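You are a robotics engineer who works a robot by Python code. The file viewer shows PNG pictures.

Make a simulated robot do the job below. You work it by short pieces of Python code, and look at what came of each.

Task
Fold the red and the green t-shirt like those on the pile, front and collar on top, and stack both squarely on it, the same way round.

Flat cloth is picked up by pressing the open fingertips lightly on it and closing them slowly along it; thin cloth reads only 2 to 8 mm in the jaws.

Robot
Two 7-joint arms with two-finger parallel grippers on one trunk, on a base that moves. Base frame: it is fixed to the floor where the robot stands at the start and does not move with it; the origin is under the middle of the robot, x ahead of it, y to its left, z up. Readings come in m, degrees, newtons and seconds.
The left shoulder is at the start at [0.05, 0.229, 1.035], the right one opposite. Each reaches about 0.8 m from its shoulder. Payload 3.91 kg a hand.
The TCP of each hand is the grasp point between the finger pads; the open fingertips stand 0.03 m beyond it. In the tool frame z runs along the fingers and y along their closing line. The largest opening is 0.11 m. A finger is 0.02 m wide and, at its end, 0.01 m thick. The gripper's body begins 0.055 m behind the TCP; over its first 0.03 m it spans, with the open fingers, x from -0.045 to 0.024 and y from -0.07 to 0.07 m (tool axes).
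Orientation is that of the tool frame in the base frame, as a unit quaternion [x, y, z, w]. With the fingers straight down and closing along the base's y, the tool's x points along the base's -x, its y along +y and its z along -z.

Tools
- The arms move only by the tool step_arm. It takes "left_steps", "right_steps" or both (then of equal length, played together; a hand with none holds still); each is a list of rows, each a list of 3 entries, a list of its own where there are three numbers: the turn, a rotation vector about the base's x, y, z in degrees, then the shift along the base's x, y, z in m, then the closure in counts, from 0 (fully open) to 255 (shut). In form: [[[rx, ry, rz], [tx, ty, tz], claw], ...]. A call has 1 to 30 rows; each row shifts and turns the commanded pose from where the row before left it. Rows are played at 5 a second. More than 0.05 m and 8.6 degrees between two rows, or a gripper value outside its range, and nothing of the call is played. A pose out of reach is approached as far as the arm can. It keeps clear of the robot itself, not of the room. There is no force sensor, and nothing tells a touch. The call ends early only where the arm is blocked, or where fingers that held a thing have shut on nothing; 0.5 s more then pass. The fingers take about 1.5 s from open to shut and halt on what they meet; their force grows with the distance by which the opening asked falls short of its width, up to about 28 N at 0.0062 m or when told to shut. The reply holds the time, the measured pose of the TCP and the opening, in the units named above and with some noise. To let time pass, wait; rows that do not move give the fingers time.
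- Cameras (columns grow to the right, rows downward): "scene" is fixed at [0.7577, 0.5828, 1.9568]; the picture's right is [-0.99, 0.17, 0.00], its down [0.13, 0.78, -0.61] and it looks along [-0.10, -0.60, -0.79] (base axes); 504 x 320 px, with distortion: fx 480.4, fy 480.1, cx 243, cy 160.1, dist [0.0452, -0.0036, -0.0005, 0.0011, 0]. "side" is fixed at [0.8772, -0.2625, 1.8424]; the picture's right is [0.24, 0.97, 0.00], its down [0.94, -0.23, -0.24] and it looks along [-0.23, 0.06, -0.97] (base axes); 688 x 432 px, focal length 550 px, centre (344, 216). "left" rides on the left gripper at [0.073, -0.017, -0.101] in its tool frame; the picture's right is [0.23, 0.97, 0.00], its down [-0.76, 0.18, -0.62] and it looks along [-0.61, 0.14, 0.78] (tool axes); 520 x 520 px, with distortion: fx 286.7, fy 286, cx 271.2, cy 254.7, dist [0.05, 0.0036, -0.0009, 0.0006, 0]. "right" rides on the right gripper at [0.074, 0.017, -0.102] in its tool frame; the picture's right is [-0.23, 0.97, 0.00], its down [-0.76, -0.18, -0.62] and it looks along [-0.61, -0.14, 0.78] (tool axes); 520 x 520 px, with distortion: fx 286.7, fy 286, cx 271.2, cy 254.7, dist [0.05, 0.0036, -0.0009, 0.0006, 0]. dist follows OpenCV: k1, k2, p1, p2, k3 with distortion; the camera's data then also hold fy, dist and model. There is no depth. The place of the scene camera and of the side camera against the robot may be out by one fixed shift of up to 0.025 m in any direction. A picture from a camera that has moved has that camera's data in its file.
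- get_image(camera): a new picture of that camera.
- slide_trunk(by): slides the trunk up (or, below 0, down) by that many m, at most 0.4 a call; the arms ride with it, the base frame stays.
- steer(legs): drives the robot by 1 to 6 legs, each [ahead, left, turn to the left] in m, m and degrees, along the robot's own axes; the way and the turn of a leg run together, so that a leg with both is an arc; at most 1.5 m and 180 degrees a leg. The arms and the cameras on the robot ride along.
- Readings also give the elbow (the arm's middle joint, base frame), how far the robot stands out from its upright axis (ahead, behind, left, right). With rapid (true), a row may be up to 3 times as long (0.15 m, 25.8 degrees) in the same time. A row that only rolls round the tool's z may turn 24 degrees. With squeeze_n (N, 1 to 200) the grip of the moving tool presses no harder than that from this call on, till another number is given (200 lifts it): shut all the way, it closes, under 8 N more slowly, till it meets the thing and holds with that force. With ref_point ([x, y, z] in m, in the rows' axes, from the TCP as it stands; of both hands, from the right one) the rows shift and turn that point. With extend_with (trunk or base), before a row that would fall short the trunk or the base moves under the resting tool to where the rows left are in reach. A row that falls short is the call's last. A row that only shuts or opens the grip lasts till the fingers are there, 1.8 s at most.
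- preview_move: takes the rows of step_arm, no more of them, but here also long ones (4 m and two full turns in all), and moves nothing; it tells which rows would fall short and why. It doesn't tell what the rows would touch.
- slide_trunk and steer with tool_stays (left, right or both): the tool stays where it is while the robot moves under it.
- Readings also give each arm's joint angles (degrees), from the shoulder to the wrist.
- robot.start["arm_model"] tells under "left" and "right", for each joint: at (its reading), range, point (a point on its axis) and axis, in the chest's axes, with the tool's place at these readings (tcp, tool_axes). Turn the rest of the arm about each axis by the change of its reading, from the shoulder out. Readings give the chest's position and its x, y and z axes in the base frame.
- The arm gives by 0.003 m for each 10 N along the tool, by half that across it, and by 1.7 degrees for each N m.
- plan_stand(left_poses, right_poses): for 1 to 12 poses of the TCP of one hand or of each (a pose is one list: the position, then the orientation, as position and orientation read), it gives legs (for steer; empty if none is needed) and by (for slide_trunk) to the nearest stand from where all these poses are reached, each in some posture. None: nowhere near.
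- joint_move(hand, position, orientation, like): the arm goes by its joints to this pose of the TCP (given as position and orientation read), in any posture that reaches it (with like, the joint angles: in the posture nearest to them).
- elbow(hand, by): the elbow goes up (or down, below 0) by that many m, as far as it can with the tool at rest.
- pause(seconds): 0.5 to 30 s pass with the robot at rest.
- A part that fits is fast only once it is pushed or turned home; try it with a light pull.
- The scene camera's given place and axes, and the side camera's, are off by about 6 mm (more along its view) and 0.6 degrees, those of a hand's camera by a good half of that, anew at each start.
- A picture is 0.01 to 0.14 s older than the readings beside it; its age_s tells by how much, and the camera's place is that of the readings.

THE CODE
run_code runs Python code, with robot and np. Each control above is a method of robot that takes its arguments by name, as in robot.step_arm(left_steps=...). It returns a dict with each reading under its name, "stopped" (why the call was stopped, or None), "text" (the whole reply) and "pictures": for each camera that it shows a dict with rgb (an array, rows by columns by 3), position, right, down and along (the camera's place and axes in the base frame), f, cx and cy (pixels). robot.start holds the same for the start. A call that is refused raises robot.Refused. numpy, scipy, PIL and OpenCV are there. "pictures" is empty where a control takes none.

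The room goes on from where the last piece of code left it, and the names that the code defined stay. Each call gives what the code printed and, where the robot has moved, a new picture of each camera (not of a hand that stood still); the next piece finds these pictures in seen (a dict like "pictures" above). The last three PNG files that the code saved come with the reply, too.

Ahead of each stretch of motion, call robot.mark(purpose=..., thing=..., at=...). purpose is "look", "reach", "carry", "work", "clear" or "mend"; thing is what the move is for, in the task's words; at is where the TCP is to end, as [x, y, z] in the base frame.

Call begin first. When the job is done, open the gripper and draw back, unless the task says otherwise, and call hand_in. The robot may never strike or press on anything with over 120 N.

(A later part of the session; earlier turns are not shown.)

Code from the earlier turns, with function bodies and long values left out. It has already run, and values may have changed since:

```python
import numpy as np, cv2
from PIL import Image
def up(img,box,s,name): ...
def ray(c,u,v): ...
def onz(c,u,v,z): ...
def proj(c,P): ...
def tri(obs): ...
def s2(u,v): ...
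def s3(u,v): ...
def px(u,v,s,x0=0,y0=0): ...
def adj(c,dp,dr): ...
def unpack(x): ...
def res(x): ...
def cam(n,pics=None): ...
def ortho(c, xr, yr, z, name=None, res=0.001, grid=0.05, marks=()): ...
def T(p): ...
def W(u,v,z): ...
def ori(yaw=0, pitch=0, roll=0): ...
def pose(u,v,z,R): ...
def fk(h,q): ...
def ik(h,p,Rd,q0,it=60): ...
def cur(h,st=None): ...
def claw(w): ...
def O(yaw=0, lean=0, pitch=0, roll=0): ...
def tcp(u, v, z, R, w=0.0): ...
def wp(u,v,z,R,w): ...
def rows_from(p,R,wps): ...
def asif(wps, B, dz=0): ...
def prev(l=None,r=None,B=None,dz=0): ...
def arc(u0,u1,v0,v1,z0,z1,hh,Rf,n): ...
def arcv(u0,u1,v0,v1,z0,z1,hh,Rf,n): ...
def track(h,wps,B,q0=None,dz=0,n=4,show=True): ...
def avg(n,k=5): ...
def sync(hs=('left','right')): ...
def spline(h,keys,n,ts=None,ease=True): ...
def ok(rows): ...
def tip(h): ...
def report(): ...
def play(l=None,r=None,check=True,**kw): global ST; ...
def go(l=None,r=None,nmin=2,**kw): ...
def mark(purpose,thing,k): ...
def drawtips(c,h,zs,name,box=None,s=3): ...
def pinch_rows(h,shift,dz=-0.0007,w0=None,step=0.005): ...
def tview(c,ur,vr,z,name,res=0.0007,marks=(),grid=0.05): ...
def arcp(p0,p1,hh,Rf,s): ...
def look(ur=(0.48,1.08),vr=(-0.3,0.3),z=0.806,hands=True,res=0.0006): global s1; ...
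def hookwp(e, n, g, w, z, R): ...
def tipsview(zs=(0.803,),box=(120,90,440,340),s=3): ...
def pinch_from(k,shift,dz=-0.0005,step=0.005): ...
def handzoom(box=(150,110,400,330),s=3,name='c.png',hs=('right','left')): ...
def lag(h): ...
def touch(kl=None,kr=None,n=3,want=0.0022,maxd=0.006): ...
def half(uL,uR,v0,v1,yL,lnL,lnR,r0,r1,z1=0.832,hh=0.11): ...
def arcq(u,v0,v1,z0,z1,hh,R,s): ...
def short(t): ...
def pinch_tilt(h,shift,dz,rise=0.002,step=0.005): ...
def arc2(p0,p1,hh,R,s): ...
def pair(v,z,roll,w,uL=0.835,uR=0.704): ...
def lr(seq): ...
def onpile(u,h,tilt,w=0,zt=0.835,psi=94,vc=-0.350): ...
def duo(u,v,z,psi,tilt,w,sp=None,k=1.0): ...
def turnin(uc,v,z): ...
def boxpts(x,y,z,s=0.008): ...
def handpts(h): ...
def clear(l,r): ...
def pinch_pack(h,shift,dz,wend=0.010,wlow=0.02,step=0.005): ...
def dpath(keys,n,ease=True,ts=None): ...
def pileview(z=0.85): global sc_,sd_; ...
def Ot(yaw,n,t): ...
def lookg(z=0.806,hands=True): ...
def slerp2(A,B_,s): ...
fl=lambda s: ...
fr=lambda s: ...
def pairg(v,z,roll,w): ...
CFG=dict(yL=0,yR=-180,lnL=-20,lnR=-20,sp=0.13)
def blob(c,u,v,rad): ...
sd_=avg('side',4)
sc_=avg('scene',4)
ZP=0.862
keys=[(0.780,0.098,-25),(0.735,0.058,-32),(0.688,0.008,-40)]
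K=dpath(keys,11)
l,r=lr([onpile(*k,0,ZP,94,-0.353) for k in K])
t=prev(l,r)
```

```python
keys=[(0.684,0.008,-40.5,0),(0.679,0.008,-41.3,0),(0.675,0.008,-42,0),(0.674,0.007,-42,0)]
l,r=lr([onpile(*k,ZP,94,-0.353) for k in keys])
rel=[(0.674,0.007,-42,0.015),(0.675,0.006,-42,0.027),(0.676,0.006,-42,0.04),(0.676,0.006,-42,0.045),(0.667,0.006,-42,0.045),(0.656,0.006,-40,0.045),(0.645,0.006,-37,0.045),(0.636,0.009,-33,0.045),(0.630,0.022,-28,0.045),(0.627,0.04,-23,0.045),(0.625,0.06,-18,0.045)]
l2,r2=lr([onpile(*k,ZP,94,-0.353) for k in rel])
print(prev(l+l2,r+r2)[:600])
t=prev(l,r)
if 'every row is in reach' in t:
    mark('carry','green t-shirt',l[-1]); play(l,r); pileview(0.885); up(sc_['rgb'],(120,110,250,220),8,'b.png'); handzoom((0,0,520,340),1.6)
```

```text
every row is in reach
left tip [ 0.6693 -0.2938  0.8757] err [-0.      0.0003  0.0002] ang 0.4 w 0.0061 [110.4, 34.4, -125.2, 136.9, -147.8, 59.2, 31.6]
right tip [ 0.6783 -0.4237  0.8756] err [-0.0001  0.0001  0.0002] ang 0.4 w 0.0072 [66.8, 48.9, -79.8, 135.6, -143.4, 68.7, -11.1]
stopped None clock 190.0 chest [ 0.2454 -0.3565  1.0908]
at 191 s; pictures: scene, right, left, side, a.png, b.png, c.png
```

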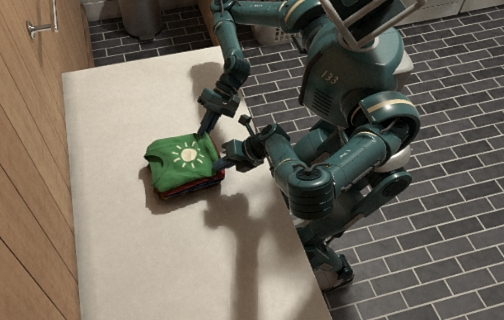

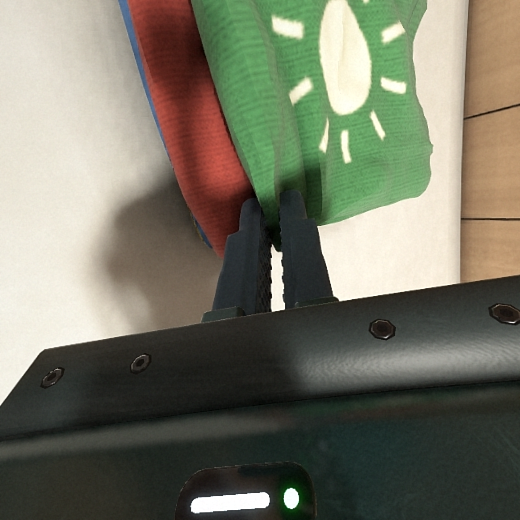

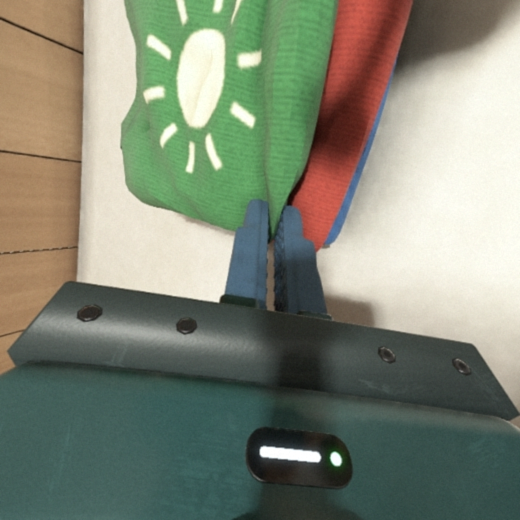

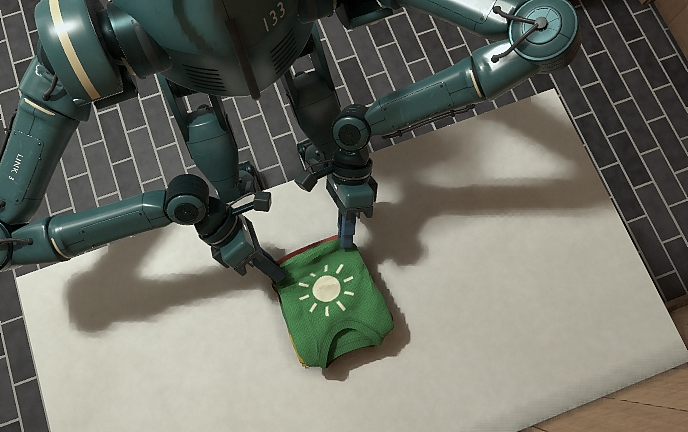

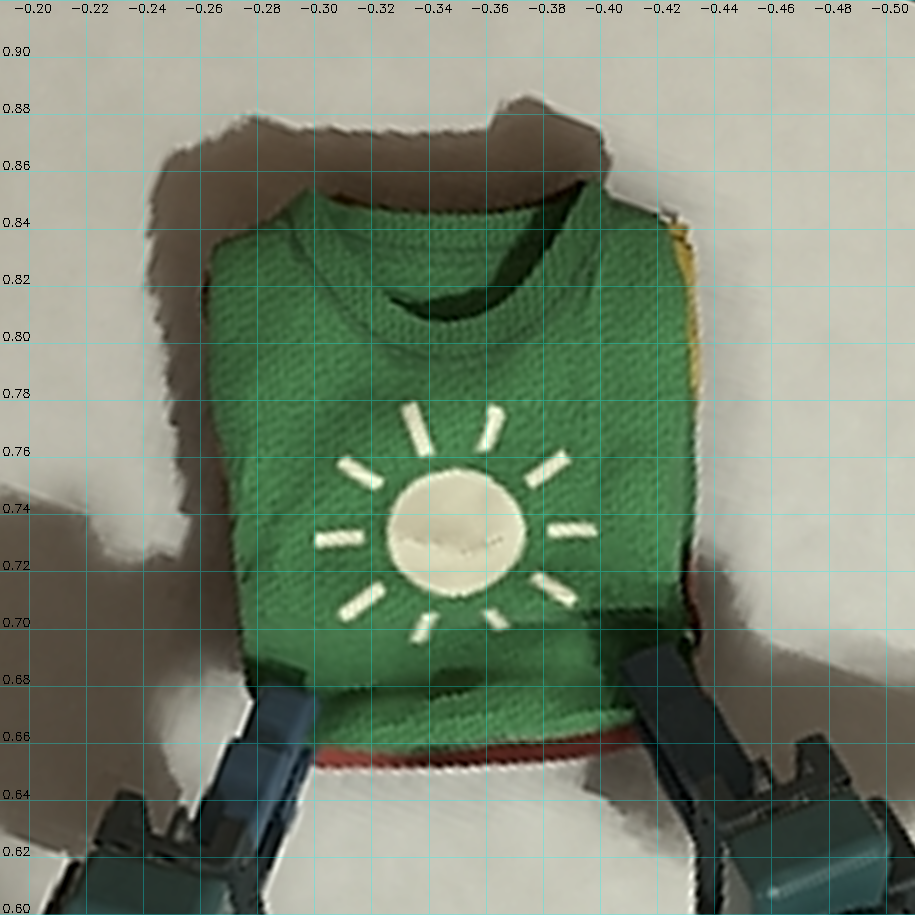

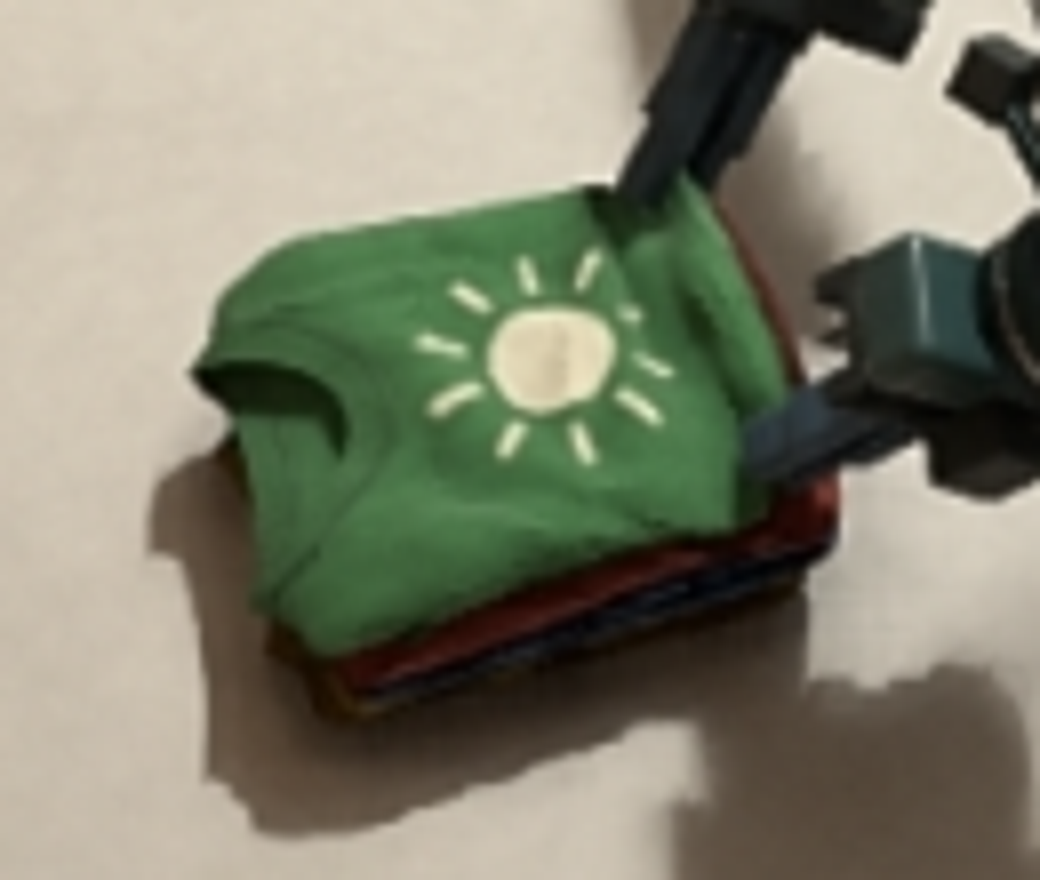

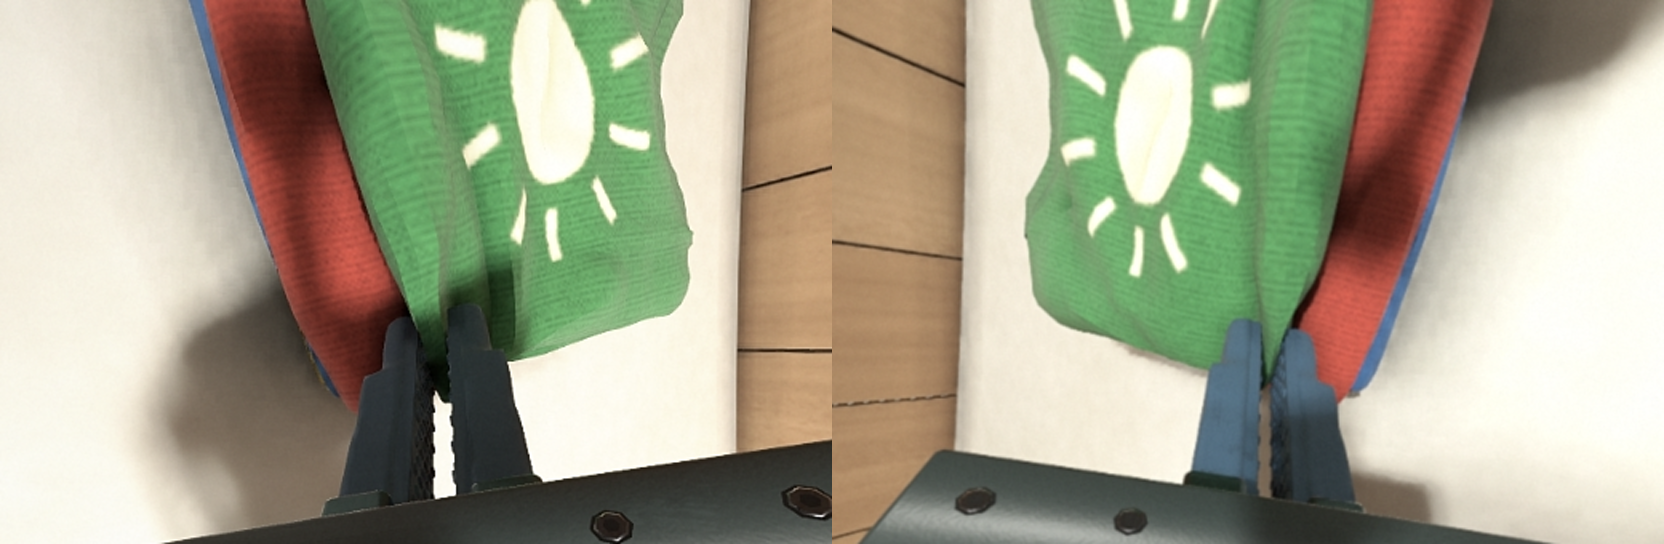

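```python
rel=[(0.674,0.006,-42,0.015),(0.675,0.005,-42,0.027),(0.676,0.005,-42,0.04),(0.676,0.005,-42,0.045),(0.676,0.005,-42,0.045),(0.667,0.005,-42,0.045),(0.656,0.005,-40,0.045),(0.645,0.005,-37,0.045),(0.636,0.008,-33,0.045),(0.630,0.020,-28,0.045),(0.626,0.038,-23,0.047)]
seq=[onpile(*k,ZP,94,-0.353) for k in rel]
sp0=CFG['sp']; print(CFG)
for u,h,tl,w,dsp in[(0.623,0.060,-19,0.052,0.015),(0.620,0.084,-15,0.060,0.045),(0.618,0.108,-12,0.068,0.085),(0.616,0.130,-9,0.075,0.125),(0.615,0.147,-7,0.08,0.16),(0.614,0.158,-6,0.08,0.185),(0.614,0.162,-5,0.08,0.195)]:
    seq.append(duo(u,-0.353+(u-0.757)*np.tan(np.radians(4)),ZP+h,94,tl,w,sp=sp0+dsp))
l,r=lr(seq); t=prev(l,r); print(t[:600]); print(clear(l,r))
if 'every row is in reach' in t:
    mark('clear','green t-shirt',l[-1]); play(l,r); pileview(0.885); up(sc_['rgb'],(120,110,250,220),8,'b.png'); handzoom((0,0,520,520),1.5)
```

```text
{'yL': 0, 'yR': -180, 'lnL': -20, 'lnR': -20, 'sp': 0.13}
every row is in reach
[0.024 0.024 0.024 0.024 0.024 0.024 0.024 0.024 0.024 0.024 0.024 0.039
 0.069 0.109 0.149 0.184 0.209 0.219]
left tip [ 0.6021 -0.1997  1.0317] err [-0.0005  0.0013  0.0003] ang 0.2 w 0.0799 [135.8, 58.4, -111.4, 124.0, -56.5, 72.7, -26.1]
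right tip [ 0.6249 -0.5247  1.032 ] err [-0.0004  0.0003  0.0006] ang 0.2 w 0.0796 [89.0, 56.9, -58.6, 118.1, -69.5, 97.0, -28.2]
stopped None clock 198.7 chest [ 0.2454 -0.3564  1.0906]
at 199 s; pictures: scene, right, left, side, a.png, b.png, c.png
```

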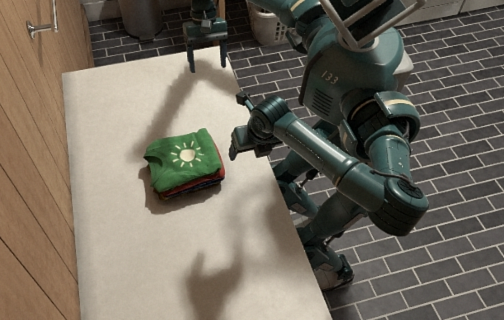

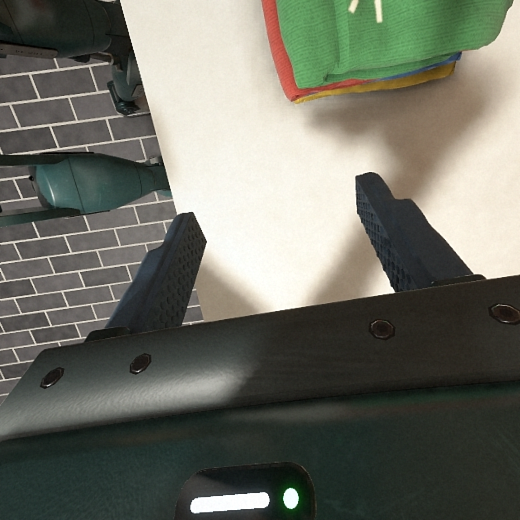

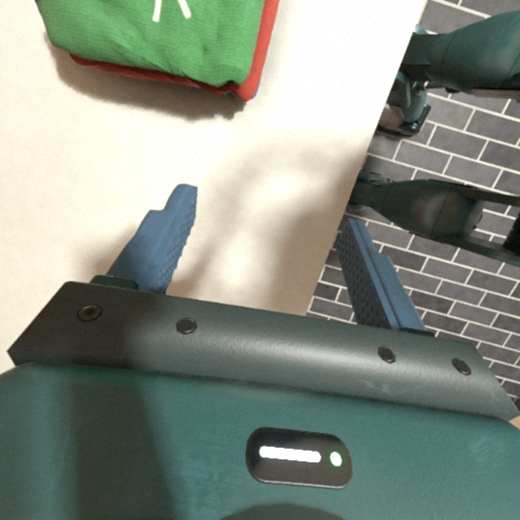

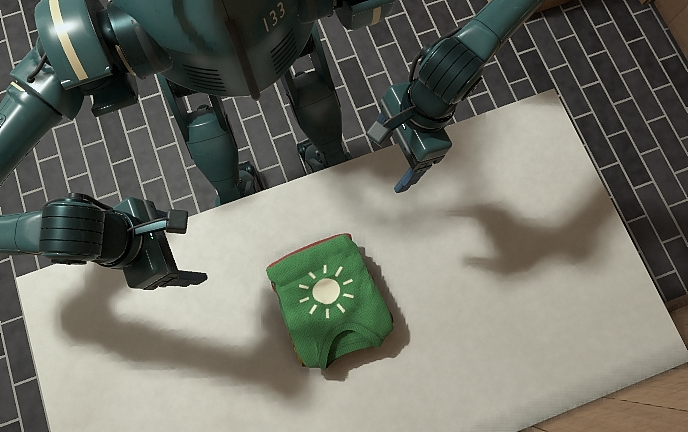

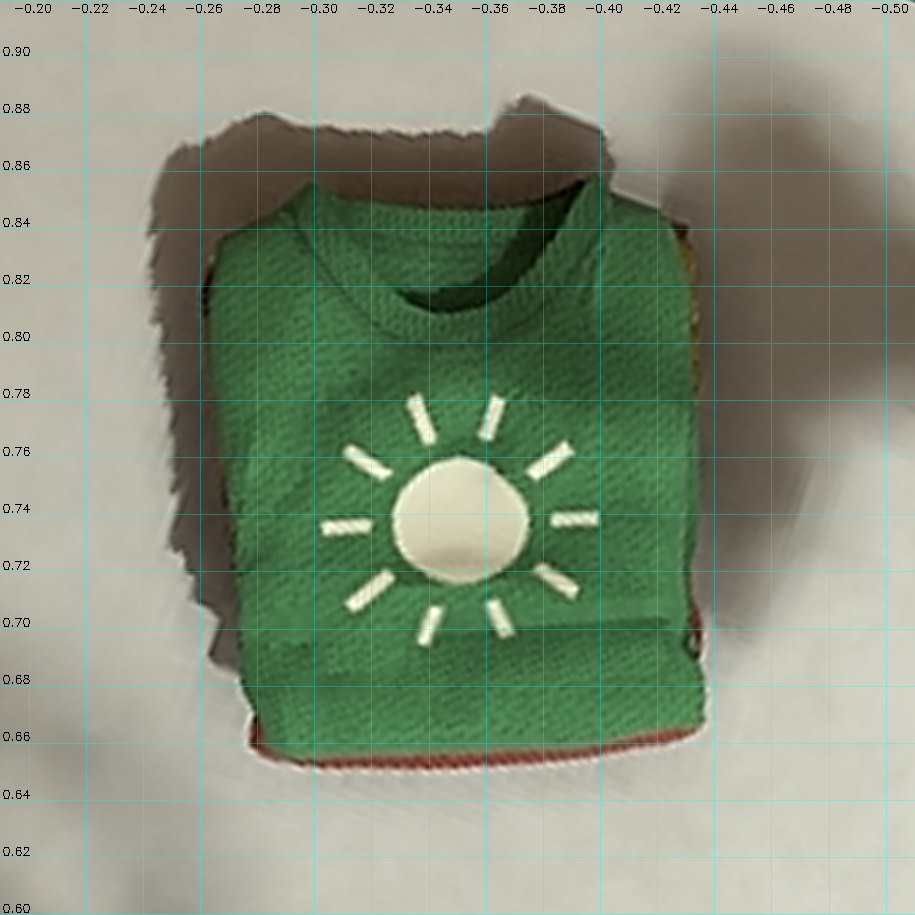

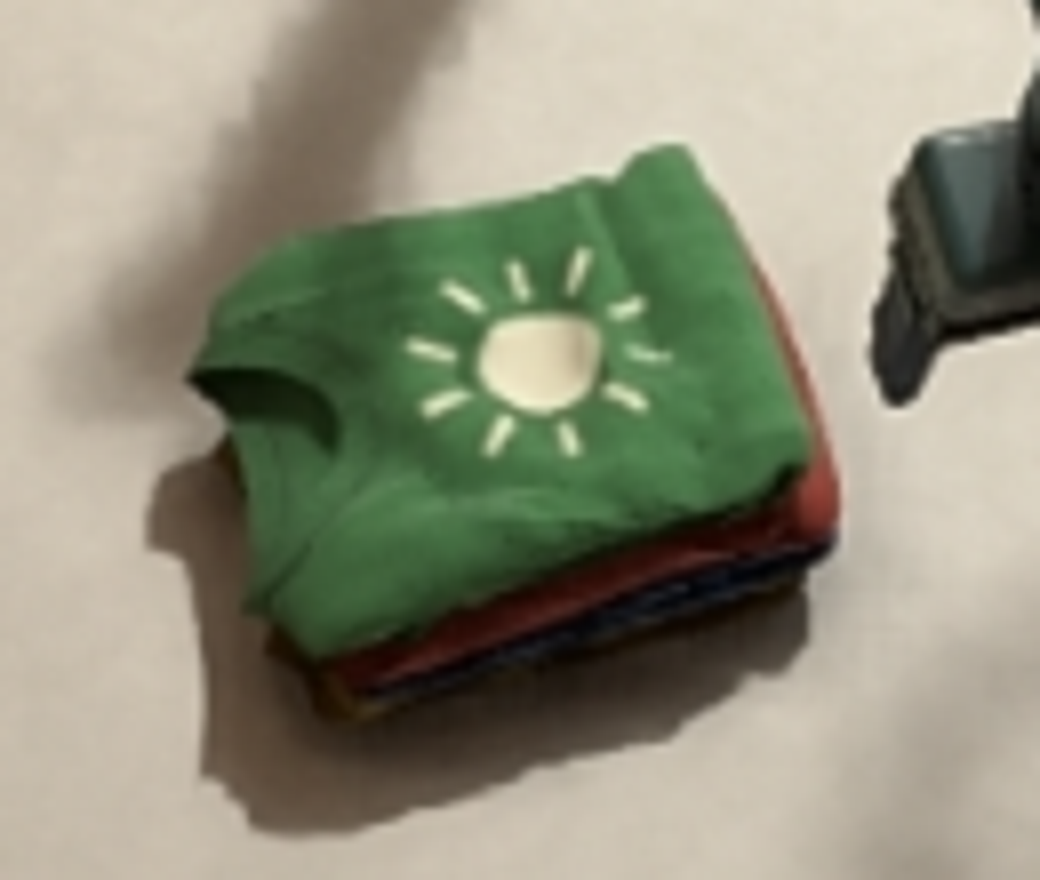

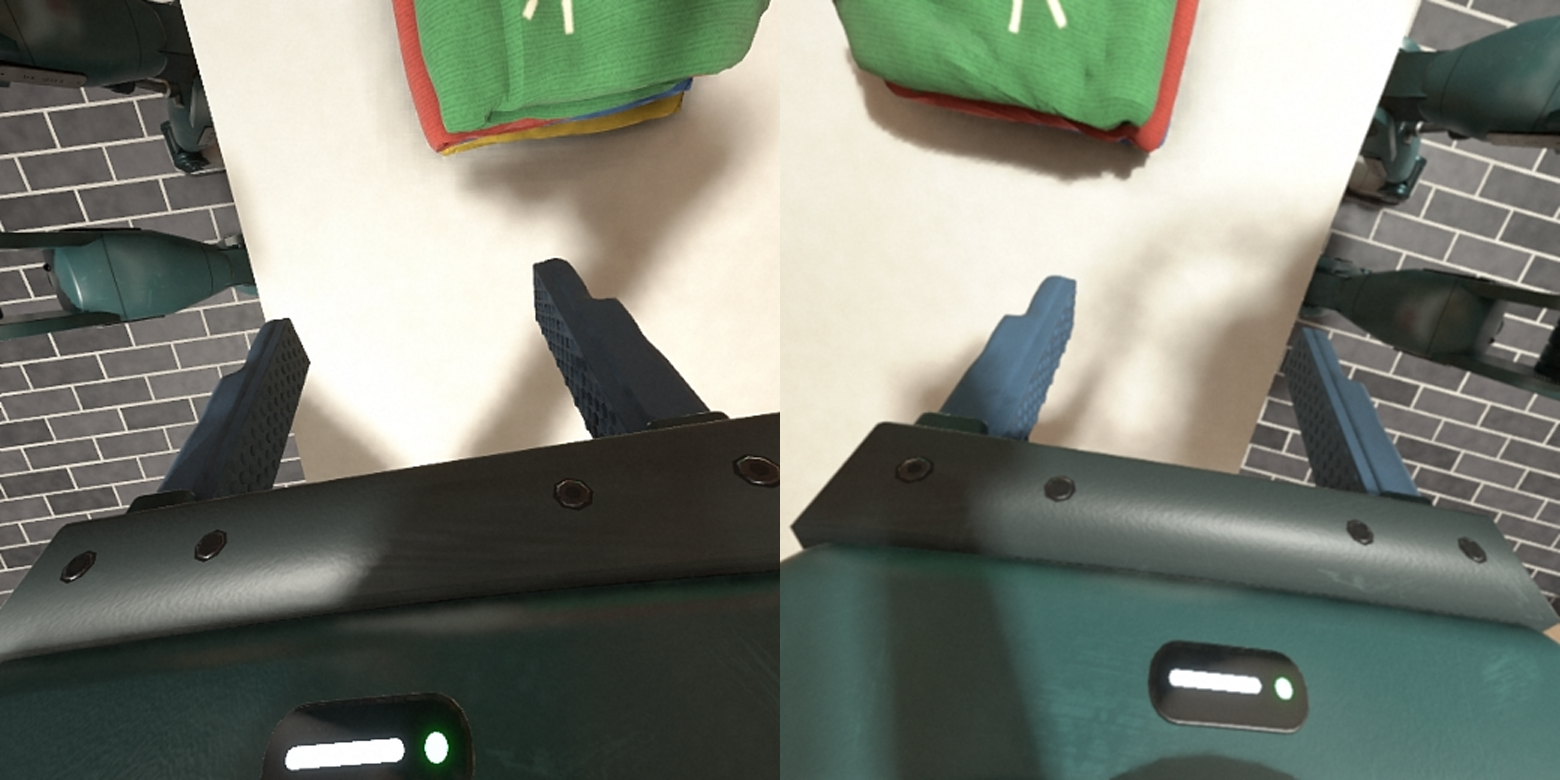

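```python
s0=robot.start['pictures']; print(list(s0))
sd_=avg('side',5); sc_=avg('scene',5)
tview(s0['side'],(0.60,0.92),(-0.51,-0.19),0.835,'t0.png',0.00045,grid=0.02)
tview(sd_,(0.60,0.92),(-0.51,-0.19),0.885,'t1.png',0.00045,grid=0.02)
Image.fromarray(np.hstack([np.array(Image.open(n).convert('RGB')) for n in('t0.png','t1.png')])).save('a.png')
Image.fromarray(np.vstack([np.hstack([s0['scene']['rgb'],sc_['rgb']])]).astype('uint8')).resize((2016,640),Image.BICUBIC).save('b.png')
Image.fromarray(np.hstack([cv2.resize(p['rgb'][110:220,120:250].astype('uint8'),None,fx=7,fy=7,interpolation=cv2.INTER_CUBIC) for p in(s0['scene'],sc_)])).save('c.png')
report()
```

```text
['scene', 'right', 'left', 'side']
left tip [ 0.6021 -0.1997  1.0317] err [-0.0005  0.0013  0.0003] ang 0.2 w 0.0799 [135.8, 58.4, -111.4, 124.0, -56.5, 72.7, -26.1]
right tip [ 0.6249 -0.5247  1.032 ] err [-0.0004  0.0003  0.0006] ang 0.2 w 0.0796 [89.0, 56.9, -58.6, 118.1, -69.5, 97.0, -28.2]
stopped None clock 198.7 chest [ 0.2454 -0.3564  1.0906]
at 199 s; pictures: t1.png, a.png, c.png
```

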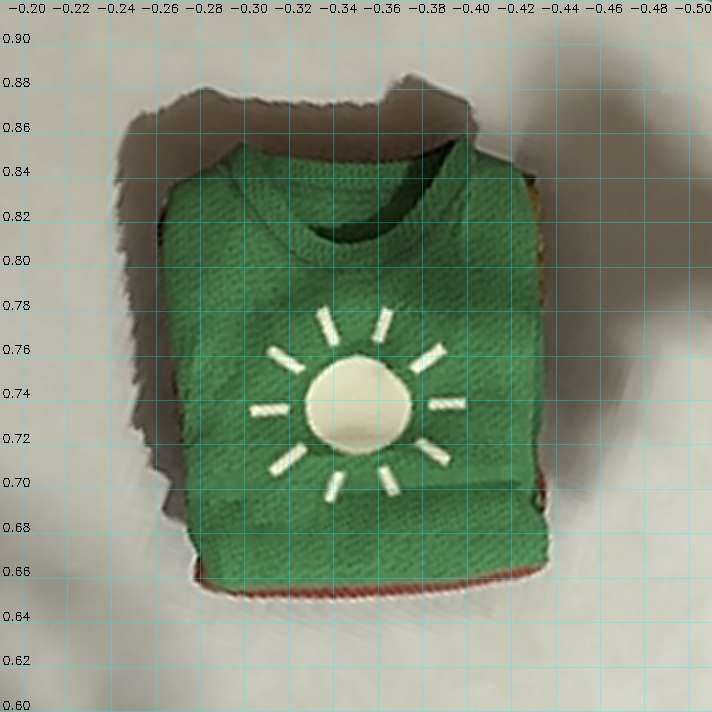

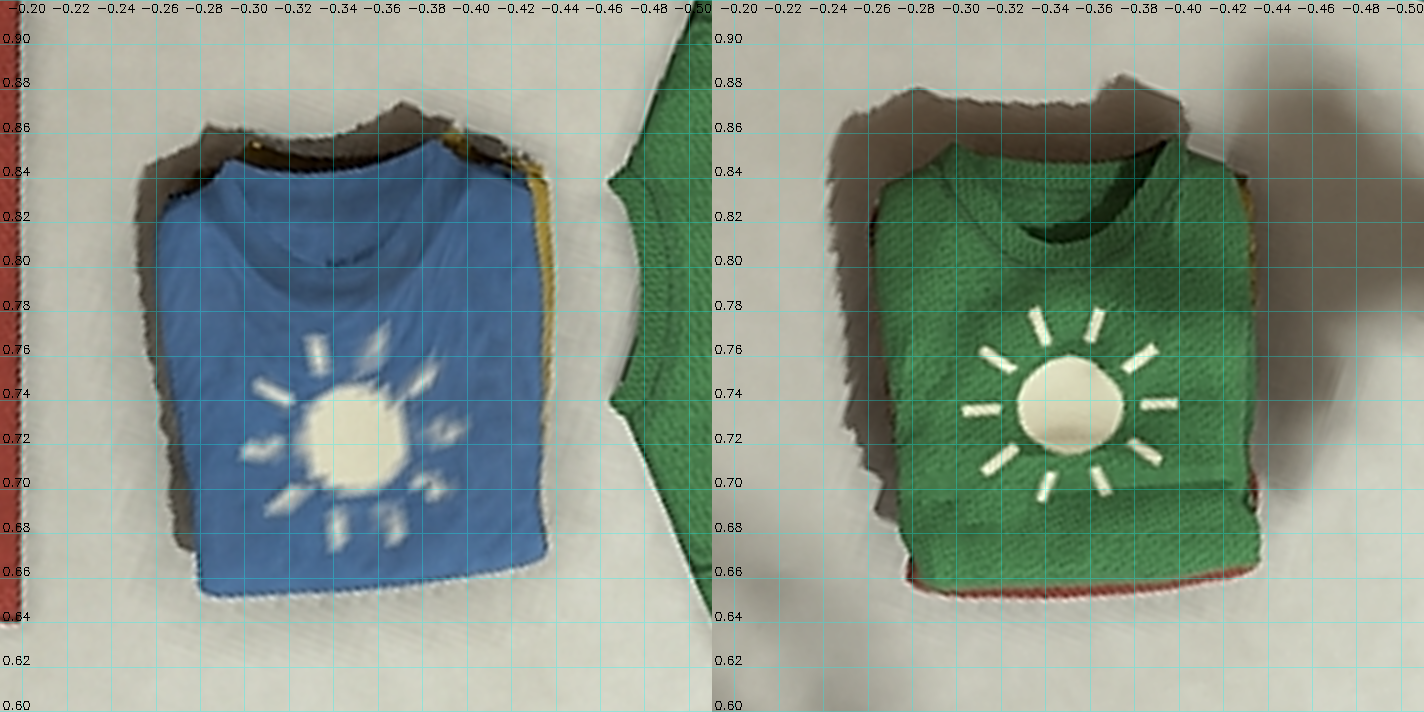

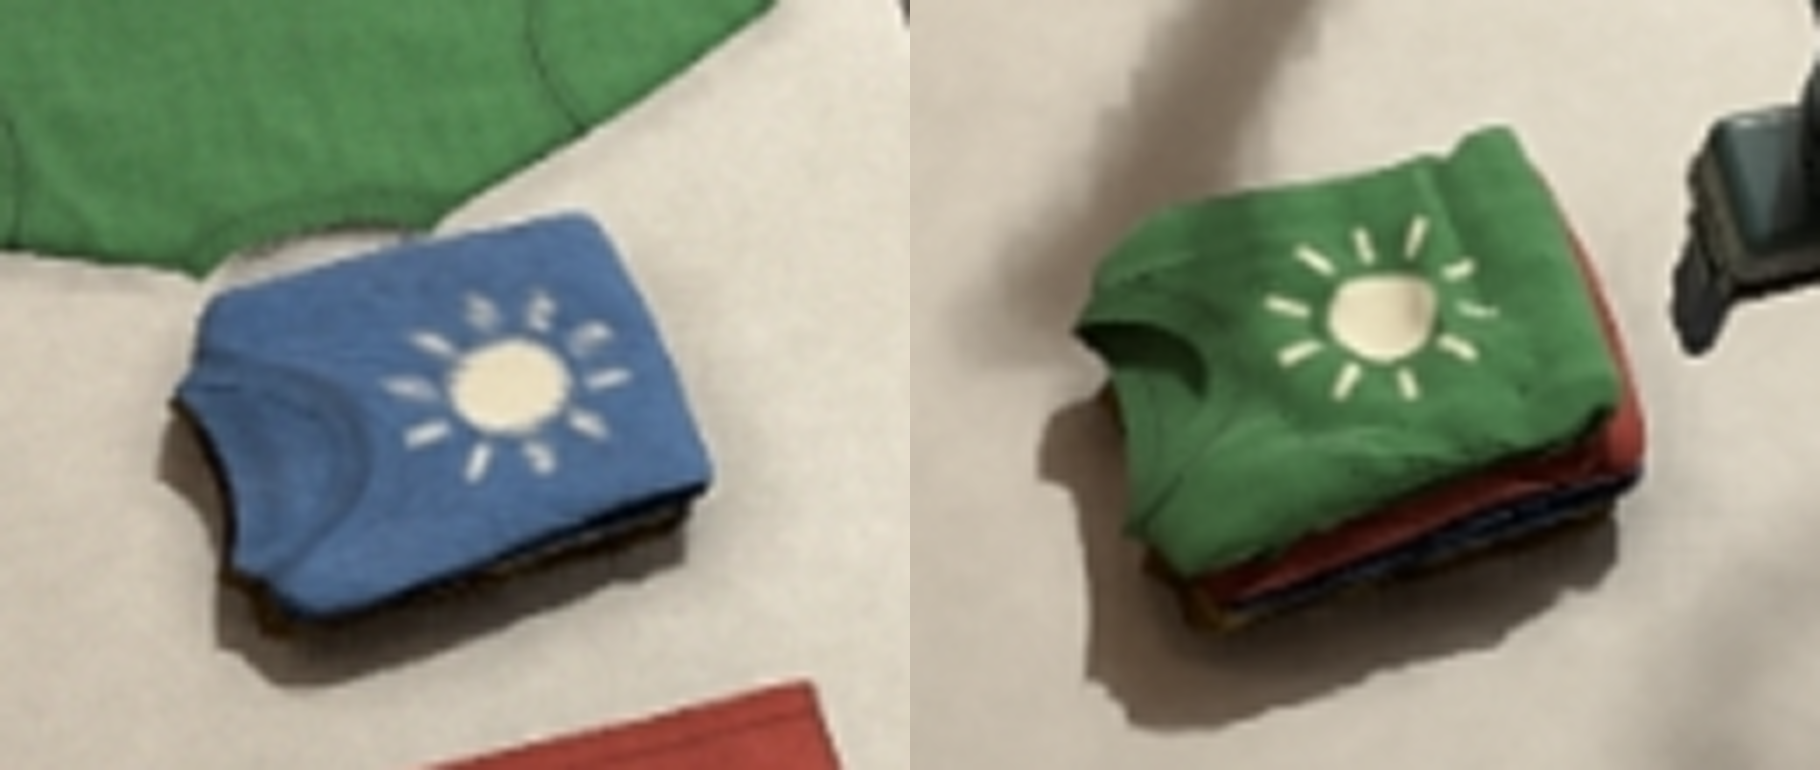

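```python
def blobs(c,box):
    im=cv2.resize(c['rgb'][box[1]:box[3],box[0]:box[2]],None,fx=6,fy=6,interpolation=cv2.INTER_CUBIC).astype(int)
    g=((im[...,1]-im[...,0])>15).astype(np.uint8)
    n,lab,st,_=cv2.connectedComponentsWithStats(g); k=1+np.argmax(st[1:,4])
    from scipy.ndimage import binary_fill_holes
    m=binary_fill_holes(lab==k)&(im[...,0]>115)&(lab!=k)
    n,lab,st,ce=cv2.connectedComponentsWithStats(m.astype(np.uint8))
    return [((x+.5)/6-.5+box[0],(y+.5)/6-.5+box[1]) for (x,y),s in zip(ce[1:],st[1:]) if s[4]>25]
A=blobs(sd_,(255,225,405,380)); B=blobs(sc_,(130,115,240,210)); print(len(A),len(B))
for a in A:
    pa=T(onz(sd_,*a,0.89)); b=min(B,key=lambda b:np.linalg.norm(T(onz(sc_,*b,0.89))-pa))
    p,e=tri([(sd_,*a),(sc_,*b)]); print(T(p).round(3),e)
handzoom((240,0,520,130),4,'a.png',hs=('right',)); handzoom((20,0,300,130),4,'c.png',hs=('left',))
Image.fromarray(np.vstack([s0['scene']['rgb'],sc_['rgb']]).astype('uint8')).resize((1008,1280),Image.BICUBIC).save('d.png')
```

```text
11 5
[ 0.705 -0.339  0.868] [0.0066, 0.0066]
[ 0.714 -0.32   0.891] [0.0003, 0.0003]
[ 0.714 -0.364  0.912] [0.0067, 0.0067]
[ 0.738 -0.351  0.881] [0.0006, 0.0006]
[ 0.749 -0.311  0.899] [0.0116, 0.0116]
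[ 0.718 -0.384  0.886] [0.0002, 0.0002]
[ 0.759 -0.318  0.888] [0.0004, 0.0004]
[ 0.727 -0.392  0.876] [0.0102, 0.0102]
[ 0.776 -0.337  0.887] [0.0014, 0.0014]
[ 0.738 -0.382  0.887] [0.0204, 0.0204]
[ 0.773 -0.362  0.855] [0.0022, 0.0022]
at 199 s; pictures: a.png, c.png, d.png
```

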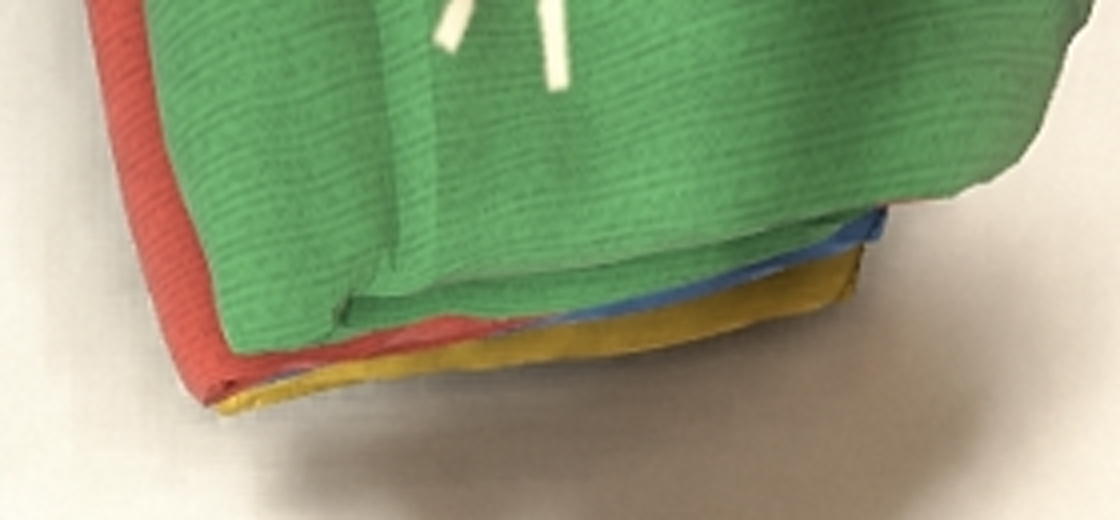

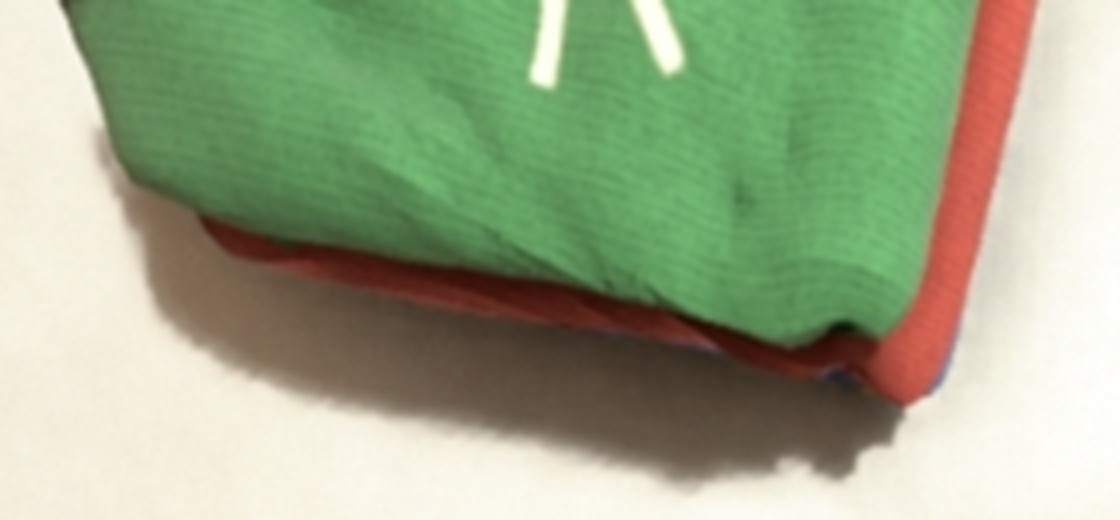

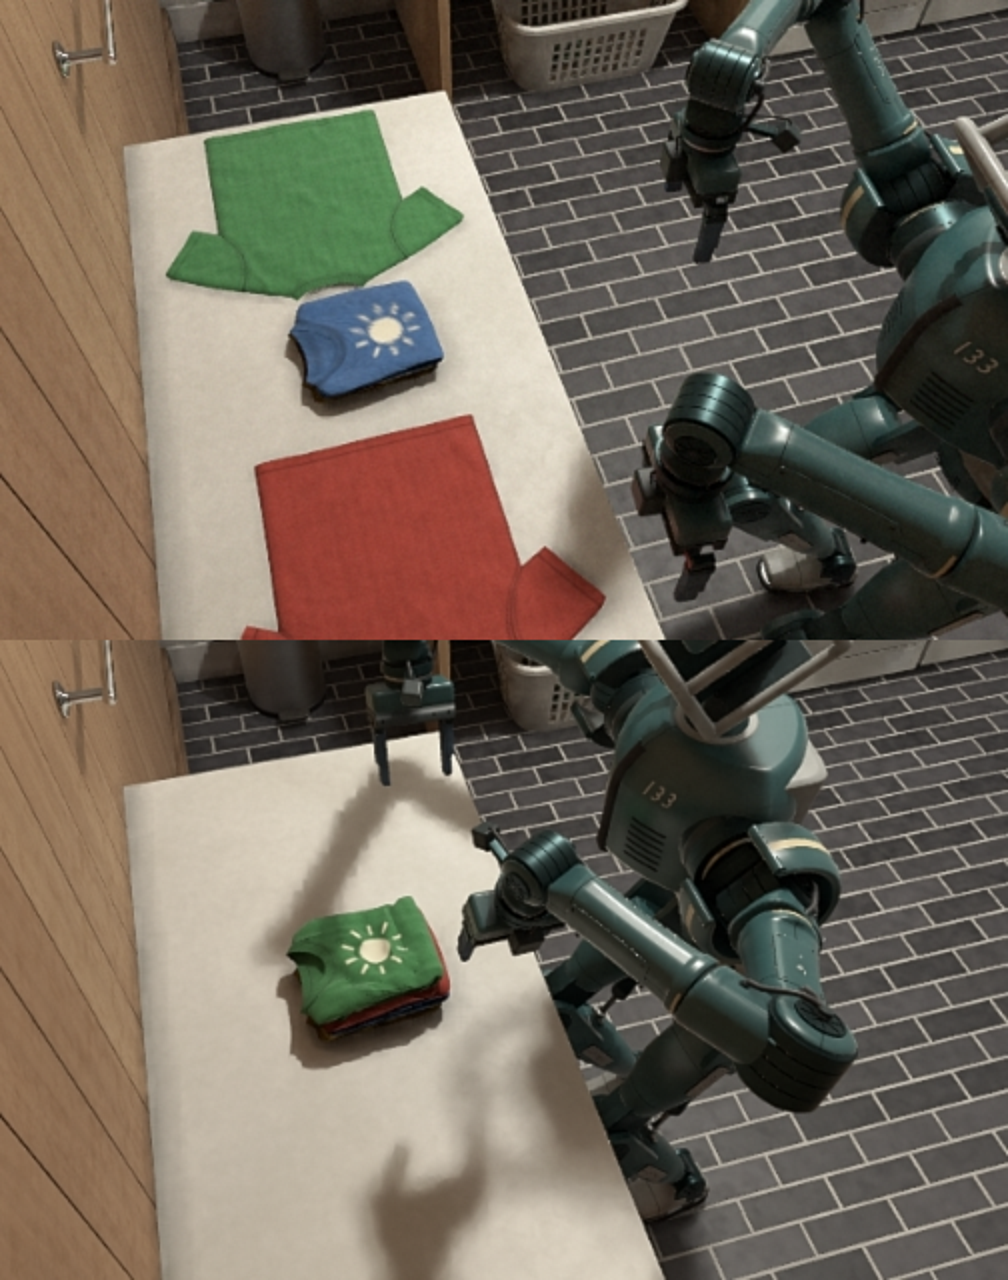

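Request:
hand_in()

```text
Handed in.
```

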